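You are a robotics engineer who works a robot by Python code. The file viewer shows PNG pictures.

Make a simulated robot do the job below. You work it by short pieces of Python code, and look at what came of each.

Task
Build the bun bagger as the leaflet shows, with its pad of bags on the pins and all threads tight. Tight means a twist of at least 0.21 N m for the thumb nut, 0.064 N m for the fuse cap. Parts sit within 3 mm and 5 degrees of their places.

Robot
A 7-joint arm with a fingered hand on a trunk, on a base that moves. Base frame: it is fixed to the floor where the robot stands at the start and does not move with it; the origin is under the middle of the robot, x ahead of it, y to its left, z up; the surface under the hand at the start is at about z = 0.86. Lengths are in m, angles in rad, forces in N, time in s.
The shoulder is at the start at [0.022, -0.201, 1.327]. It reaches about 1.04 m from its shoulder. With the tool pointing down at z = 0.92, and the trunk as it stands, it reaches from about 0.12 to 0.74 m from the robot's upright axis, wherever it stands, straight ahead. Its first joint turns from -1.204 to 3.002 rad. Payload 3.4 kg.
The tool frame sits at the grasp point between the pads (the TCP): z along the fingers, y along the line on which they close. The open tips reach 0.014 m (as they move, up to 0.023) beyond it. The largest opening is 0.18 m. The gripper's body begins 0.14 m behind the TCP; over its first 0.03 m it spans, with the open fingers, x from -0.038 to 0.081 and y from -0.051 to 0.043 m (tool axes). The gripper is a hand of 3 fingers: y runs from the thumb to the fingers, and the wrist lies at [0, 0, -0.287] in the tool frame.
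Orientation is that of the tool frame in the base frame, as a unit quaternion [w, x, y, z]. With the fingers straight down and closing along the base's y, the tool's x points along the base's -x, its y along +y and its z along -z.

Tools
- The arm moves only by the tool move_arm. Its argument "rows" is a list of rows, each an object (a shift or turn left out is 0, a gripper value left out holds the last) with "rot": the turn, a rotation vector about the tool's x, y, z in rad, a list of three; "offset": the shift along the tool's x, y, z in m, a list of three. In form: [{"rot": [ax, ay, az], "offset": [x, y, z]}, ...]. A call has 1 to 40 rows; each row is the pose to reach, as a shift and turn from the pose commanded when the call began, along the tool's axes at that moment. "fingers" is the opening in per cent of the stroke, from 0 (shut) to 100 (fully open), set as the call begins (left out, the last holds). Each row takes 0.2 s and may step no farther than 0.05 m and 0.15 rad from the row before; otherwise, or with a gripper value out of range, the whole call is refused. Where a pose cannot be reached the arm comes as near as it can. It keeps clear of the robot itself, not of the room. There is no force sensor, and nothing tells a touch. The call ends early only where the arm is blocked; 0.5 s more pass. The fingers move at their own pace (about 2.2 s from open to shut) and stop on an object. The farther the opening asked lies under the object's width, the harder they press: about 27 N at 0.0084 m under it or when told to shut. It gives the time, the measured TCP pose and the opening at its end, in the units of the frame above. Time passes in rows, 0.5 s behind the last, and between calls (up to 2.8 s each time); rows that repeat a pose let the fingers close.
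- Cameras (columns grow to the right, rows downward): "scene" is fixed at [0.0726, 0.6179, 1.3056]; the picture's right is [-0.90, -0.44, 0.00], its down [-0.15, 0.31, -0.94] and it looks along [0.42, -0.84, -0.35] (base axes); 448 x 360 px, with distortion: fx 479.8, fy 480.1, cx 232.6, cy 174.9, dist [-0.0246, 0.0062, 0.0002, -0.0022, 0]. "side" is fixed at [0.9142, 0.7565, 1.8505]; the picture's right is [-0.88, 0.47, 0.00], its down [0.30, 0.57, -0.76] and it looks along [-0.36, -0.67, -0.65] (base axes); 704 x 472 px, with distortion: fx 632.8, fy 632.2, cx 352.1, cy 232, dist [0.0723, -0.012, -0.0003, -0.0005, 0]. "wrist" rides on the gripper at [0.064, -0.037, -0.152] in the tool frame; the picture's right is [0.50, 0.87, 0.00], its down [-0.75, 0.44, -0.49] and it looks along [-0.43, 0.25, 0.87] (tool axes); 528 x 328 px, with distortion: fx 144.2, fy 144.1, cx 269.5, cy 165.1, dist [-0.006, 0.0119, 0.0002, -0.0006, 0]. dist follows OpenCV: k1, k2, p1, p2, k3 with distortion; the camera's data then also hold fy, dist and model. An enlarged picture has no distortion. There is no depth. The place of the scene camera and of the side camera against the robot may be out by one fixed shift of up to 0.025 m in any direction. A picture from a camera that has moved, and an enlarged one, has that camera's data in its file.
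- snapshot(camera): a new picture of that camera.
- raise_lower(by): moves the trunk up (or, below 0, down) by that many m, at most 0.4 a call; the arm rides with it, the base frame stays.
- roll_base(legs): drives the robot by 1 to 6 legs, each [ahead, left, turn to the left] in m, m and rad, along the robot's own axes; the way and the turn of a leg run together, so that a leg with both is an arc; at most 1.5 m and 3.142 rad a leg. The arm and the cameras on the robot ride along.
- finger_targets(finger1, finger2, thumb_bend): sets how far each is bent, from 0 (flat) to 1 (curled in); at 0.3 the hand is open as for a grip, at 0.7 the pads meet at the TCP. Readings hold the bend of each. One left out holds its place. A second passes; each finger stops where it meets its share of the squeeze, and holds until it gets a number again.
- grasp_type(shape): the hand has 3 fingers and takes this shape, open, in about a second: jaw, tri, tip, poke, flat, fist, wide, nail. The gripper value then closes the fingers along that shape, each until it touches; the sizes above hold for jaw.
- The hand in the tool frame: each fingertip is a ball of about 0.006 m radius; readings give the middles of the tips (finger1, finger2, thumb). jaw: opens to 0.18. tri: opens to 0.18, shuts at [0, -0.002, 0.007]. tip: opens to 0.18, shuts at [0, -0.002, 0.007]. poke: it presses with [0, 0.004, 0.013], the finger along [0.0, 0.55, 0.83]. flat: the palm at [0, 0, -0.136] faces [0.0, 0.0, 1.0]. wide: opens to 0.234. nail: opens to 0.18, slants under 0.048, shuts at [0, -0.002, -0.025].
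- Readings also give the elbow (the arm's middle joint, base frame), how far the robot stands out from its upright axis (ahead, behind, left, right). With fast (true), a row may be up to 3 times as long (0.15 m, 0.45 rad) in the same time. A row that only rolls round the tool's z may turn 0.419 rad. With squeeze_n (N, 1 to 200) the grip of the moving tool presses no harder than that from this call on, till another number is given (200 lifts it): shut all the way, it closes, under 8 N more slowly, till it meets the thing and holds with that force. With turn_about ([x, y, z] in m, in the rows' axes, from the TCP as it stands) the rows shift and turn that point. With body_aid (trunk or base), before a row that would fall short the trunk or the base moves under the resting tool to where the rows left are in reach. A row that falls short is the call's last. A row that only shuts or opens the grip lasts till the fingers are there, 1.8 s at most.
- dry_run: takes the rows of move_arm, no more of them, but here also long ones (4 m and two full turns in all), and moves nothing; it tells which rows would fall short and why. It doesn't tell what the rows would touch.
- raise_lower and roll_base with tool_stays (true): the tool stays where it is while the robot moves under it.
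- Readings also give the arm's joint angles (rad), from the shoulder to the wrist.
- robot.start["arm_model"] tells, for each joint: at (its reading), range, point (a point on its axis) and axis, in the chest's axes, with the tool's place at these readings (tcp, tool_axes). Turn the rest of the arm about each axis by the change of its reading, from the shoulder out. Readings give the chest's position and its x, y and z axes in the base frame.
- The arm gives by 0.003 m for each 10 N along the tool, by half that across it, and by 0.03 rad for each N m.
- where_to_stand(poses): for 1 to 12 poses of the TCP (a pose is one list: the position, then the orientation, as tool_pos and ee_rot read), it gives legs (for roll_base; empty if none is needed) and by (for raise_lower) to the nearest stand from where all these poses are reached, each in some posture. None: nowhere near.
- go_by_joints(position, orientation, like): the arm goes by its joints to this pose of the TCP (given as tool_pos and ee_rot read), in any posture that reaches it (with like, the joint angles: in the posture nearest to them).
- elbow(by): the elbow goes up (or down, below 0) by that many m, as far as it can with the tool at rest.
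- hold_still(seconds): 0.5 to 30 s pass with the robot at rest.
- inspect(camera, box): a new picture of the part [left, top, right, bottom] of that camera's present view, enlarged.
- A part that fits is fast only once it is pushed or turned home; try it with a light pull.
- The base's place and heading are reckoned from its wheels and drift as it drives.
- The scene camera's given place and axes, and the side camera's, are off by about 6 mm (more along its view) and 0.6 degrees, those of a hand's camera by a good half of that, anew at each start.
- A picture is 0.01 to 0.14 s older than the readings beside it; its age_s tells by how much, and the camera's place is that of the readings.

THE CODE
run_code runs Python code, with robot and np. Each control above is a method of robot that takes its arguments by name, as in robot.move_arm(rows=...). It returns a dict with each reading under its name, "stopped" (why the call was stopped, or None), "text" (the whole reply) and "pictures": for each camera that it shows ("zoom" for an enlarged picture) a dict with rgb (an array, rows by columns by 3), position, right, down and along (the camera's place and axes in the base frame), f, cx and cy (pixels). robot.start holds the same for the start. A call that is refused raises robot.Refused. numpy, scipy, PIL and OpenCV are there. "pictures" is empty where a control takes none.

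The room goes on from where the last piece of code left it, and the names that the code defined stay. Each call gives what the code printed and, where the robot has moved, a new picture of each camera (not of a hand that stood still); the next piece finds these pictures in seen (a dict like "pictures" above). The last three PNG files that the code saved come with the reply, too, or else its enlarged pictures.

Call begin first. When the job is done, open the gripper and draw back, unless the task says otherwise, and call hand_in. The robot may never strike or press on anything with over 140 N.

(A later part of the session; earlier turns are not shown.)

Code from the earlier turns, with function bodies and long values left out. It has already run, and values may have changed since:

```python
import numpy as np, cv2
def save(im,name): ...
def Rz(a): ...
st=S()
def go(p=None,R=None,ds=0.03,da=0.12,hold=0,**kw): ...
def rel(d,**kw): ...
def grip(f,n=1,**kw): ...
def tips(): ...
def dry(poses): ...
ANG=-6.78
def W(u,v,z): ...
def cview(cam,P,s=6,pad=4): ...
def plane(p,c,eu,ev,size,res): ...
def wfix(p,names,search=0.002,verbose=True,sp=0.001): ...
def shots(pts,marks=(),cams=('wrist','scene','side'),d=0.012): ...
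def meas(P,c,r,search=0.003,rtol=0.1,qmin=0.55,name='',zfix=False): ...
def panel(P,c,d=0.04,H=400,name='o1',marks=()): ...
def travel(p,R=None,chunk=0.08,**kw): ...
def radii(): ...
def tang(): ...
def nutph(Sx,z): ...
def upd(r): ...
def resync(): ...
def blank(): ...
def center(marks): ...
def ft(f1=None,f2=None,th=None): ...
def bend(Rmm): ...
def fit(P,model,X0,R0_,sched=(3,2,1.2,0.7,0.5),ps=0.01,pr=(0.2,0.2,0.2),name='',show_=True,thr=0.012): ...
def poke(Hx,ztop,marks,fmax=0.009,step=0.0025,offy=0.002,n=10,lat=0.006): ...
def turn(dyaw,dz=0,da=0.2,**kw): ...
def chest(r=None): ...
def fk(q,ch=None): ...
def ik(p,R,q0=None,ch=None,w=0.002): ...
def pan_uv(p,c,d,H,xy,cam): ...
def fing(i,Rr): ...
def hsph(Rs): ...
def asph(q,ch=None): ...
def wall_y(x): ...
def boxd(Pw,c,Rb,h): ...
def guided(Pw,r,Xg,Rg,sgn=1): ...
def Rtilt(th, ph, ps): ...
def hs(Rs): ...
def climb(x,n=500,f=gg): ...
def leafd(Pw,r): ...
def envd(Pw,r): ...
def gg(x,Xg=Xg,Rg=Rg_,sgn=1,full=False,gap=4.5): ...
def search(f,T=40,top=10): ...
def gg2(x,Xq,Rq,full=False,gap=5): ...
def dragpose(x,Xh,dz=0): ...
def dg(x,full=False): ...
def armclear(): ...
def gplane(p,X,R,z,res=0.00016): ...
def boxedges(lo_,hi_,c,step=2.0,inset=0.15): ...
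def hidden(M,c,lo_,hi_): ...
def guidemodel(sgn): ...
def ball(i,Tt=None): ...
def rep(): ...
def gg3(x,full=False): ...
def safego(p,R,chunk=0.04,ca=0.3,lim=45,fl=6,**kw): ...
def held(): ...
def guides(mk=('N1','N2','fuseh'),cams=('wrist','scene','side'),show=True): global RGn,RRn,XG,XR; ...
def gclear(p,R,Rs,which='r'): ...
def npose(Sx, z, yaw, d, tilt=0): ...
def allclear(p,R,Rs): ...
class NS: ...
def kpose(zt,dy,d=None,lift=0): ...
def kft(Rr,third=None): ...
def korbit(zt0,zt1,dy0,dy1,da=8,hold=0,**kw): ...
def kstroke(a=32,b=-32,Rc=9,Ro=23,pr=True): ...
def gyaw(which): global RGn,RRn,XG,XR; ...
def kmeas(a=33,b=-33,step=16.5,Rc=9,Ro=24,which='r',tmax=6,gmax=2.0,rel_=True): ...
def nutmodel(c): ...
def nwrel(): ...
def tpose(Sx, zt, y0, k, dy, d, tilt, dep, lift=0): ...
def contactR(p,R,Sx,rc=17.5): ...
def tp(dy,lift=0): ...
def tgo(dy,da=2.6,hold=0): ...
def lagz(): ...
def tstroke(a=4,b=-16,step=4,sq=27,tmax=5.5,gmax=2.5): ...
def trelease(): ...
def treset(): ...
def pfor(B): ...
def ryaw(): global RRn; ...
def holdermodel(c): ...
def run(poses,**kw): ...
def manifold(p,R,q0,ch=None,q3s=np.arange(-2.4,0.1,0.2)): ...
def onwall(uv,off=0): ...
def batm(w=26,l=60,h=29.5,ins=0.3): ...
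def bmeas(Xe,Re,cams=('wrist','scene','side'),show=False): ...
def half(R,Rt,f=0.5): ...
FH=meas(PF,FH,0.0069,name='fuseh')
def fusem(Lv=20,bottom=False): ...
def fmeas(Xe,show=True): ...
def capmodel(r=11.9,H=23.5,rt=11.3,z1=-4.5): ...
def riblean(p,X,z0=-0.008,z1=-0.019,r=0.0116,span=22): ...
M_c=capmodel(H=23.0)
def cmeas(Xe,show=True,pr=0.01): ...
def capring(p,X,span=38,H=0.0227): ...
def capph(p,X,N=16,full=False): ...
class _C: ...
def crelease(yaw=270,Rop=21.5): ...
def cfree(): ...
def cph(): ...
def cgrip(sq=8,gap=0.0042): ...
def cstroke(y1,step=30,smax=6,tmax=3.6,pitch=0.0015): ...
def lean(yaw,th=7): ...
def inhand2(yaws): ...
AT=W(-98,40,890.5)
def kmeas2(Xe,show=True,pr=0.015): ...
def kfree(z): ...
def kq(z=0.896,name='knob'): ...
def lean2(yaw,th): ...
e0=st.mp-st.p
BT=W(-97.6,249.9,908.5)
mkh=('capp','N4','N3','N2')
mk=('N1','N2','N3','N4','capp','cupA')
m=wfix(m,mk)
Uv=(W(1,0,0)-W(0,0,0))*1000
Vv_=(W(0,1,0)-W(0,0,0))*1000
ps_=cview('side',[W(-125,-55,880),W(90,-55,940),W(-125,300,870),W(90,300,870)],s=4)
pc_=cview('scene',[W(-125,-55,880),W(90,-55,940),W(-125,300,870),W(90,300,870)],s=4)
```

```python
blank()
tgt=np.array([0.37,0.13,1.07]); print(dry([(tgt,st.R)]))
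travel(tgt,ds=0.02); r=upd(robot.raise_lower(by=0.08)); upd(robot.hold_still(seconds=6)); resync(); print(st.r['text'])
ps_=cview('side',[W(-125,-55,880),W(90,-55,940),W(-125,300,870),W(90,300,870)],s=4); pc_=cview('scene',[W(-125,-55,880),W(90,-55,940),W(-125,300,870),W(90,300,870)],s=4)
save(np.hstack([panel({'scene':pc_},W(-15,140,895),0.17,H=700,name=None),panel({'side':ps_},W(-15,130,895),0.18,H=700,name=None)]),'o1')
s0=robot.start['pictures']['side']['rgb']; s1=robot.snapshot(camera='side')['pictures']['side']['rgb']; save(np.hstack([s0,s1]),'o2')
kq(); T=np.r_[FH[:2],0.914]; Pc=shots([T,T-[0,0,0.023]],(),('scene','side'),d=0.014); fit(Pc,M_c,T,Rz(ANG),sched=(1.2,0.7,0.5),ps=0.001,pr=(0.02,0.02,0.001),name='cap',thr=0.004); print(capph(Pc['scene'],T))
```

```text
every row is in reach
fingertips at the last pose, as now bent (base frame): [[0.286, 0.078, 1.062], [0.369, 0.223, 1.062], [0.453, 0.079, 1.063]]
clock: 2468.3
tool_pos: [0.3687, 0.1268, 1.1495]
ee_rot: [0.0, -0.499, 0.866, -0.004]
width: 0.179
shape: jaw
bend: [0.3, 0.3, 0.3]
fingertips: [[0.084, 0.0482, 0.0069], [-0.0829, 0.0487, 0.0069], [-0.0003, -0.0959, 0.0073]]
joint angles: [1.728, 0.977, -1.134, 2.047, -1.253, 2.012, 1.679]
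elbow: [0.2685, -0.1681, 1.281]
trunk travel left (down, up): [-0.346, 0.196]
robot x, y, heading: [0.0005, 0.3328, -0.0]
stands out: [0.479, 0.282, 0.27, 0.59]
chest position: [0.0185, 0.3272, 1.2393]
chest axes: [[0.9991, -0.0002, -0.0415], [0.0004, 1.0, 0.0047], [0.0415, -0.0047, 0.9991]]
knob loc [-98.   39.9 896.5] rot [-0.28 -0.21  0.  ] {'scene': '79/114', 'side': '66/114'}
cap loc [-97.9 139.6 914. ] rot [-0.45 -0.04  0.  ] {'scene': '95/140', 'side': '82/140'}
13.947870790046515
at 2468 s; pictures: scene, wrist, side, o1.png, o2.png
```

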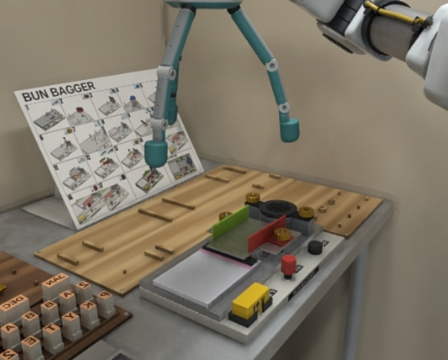

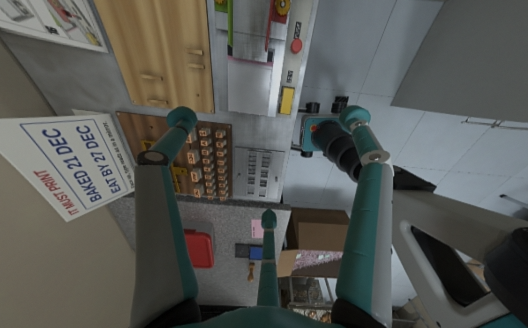

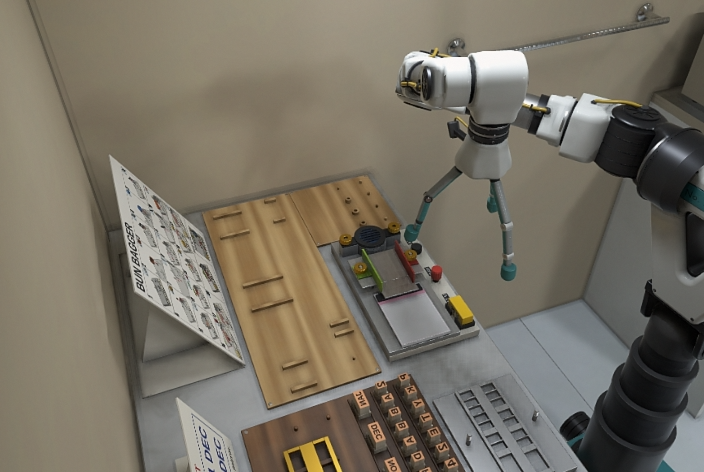

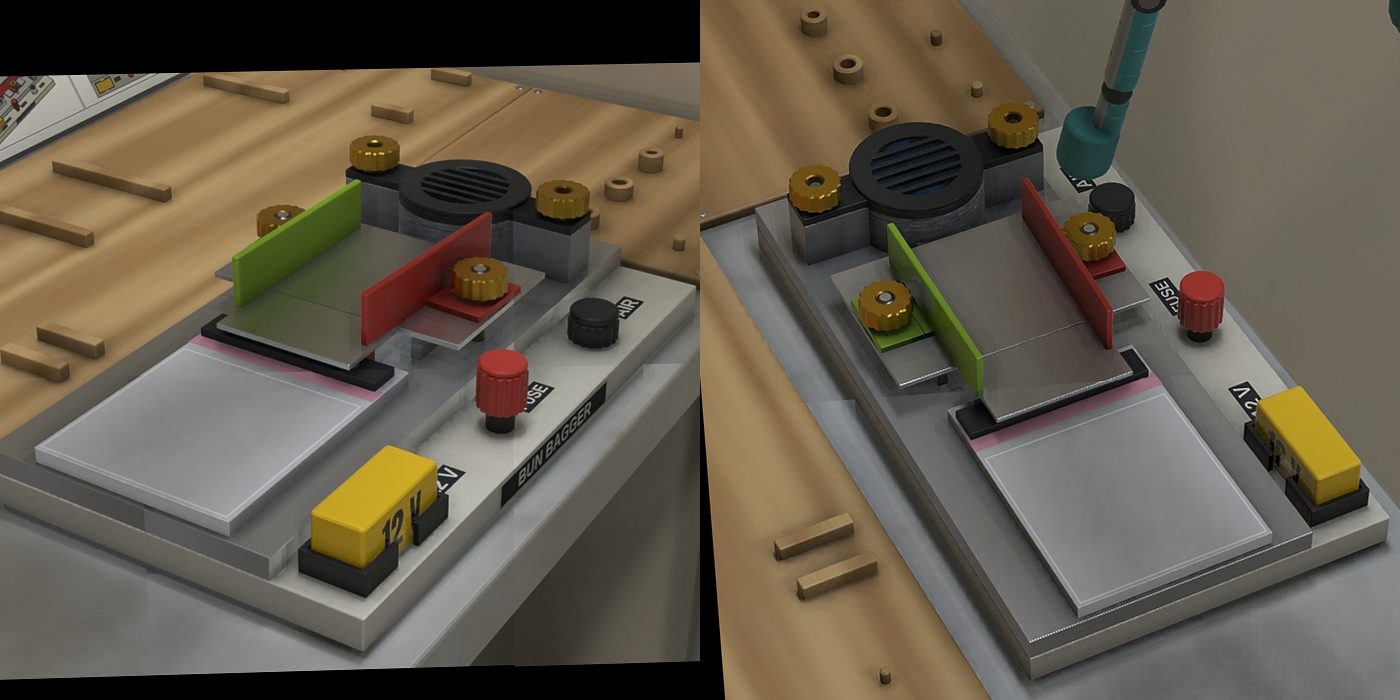

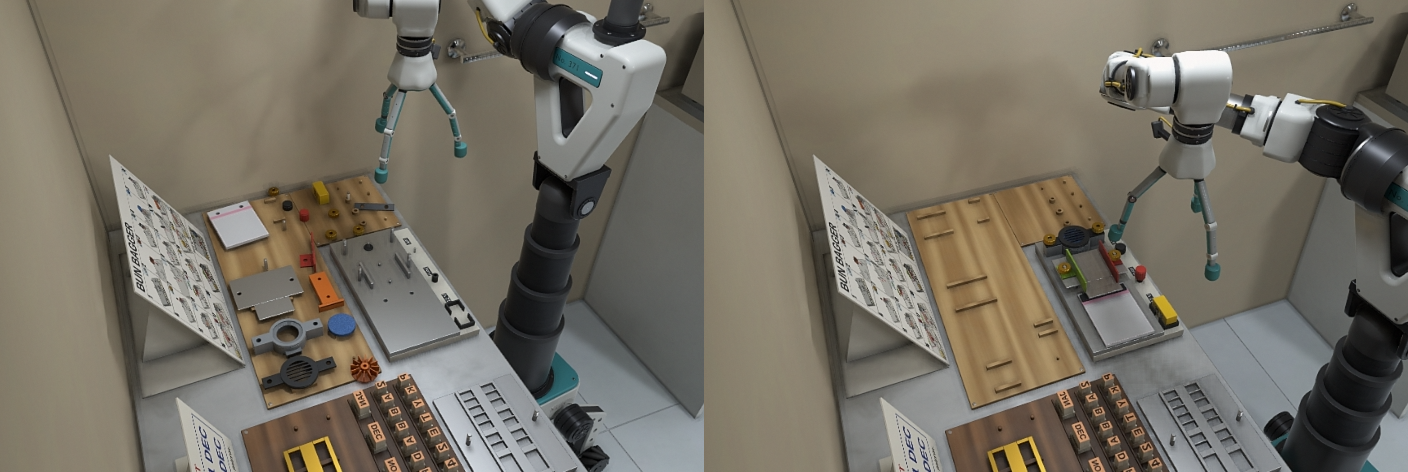

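Request:
hand_in()

```text
Handed in.
```

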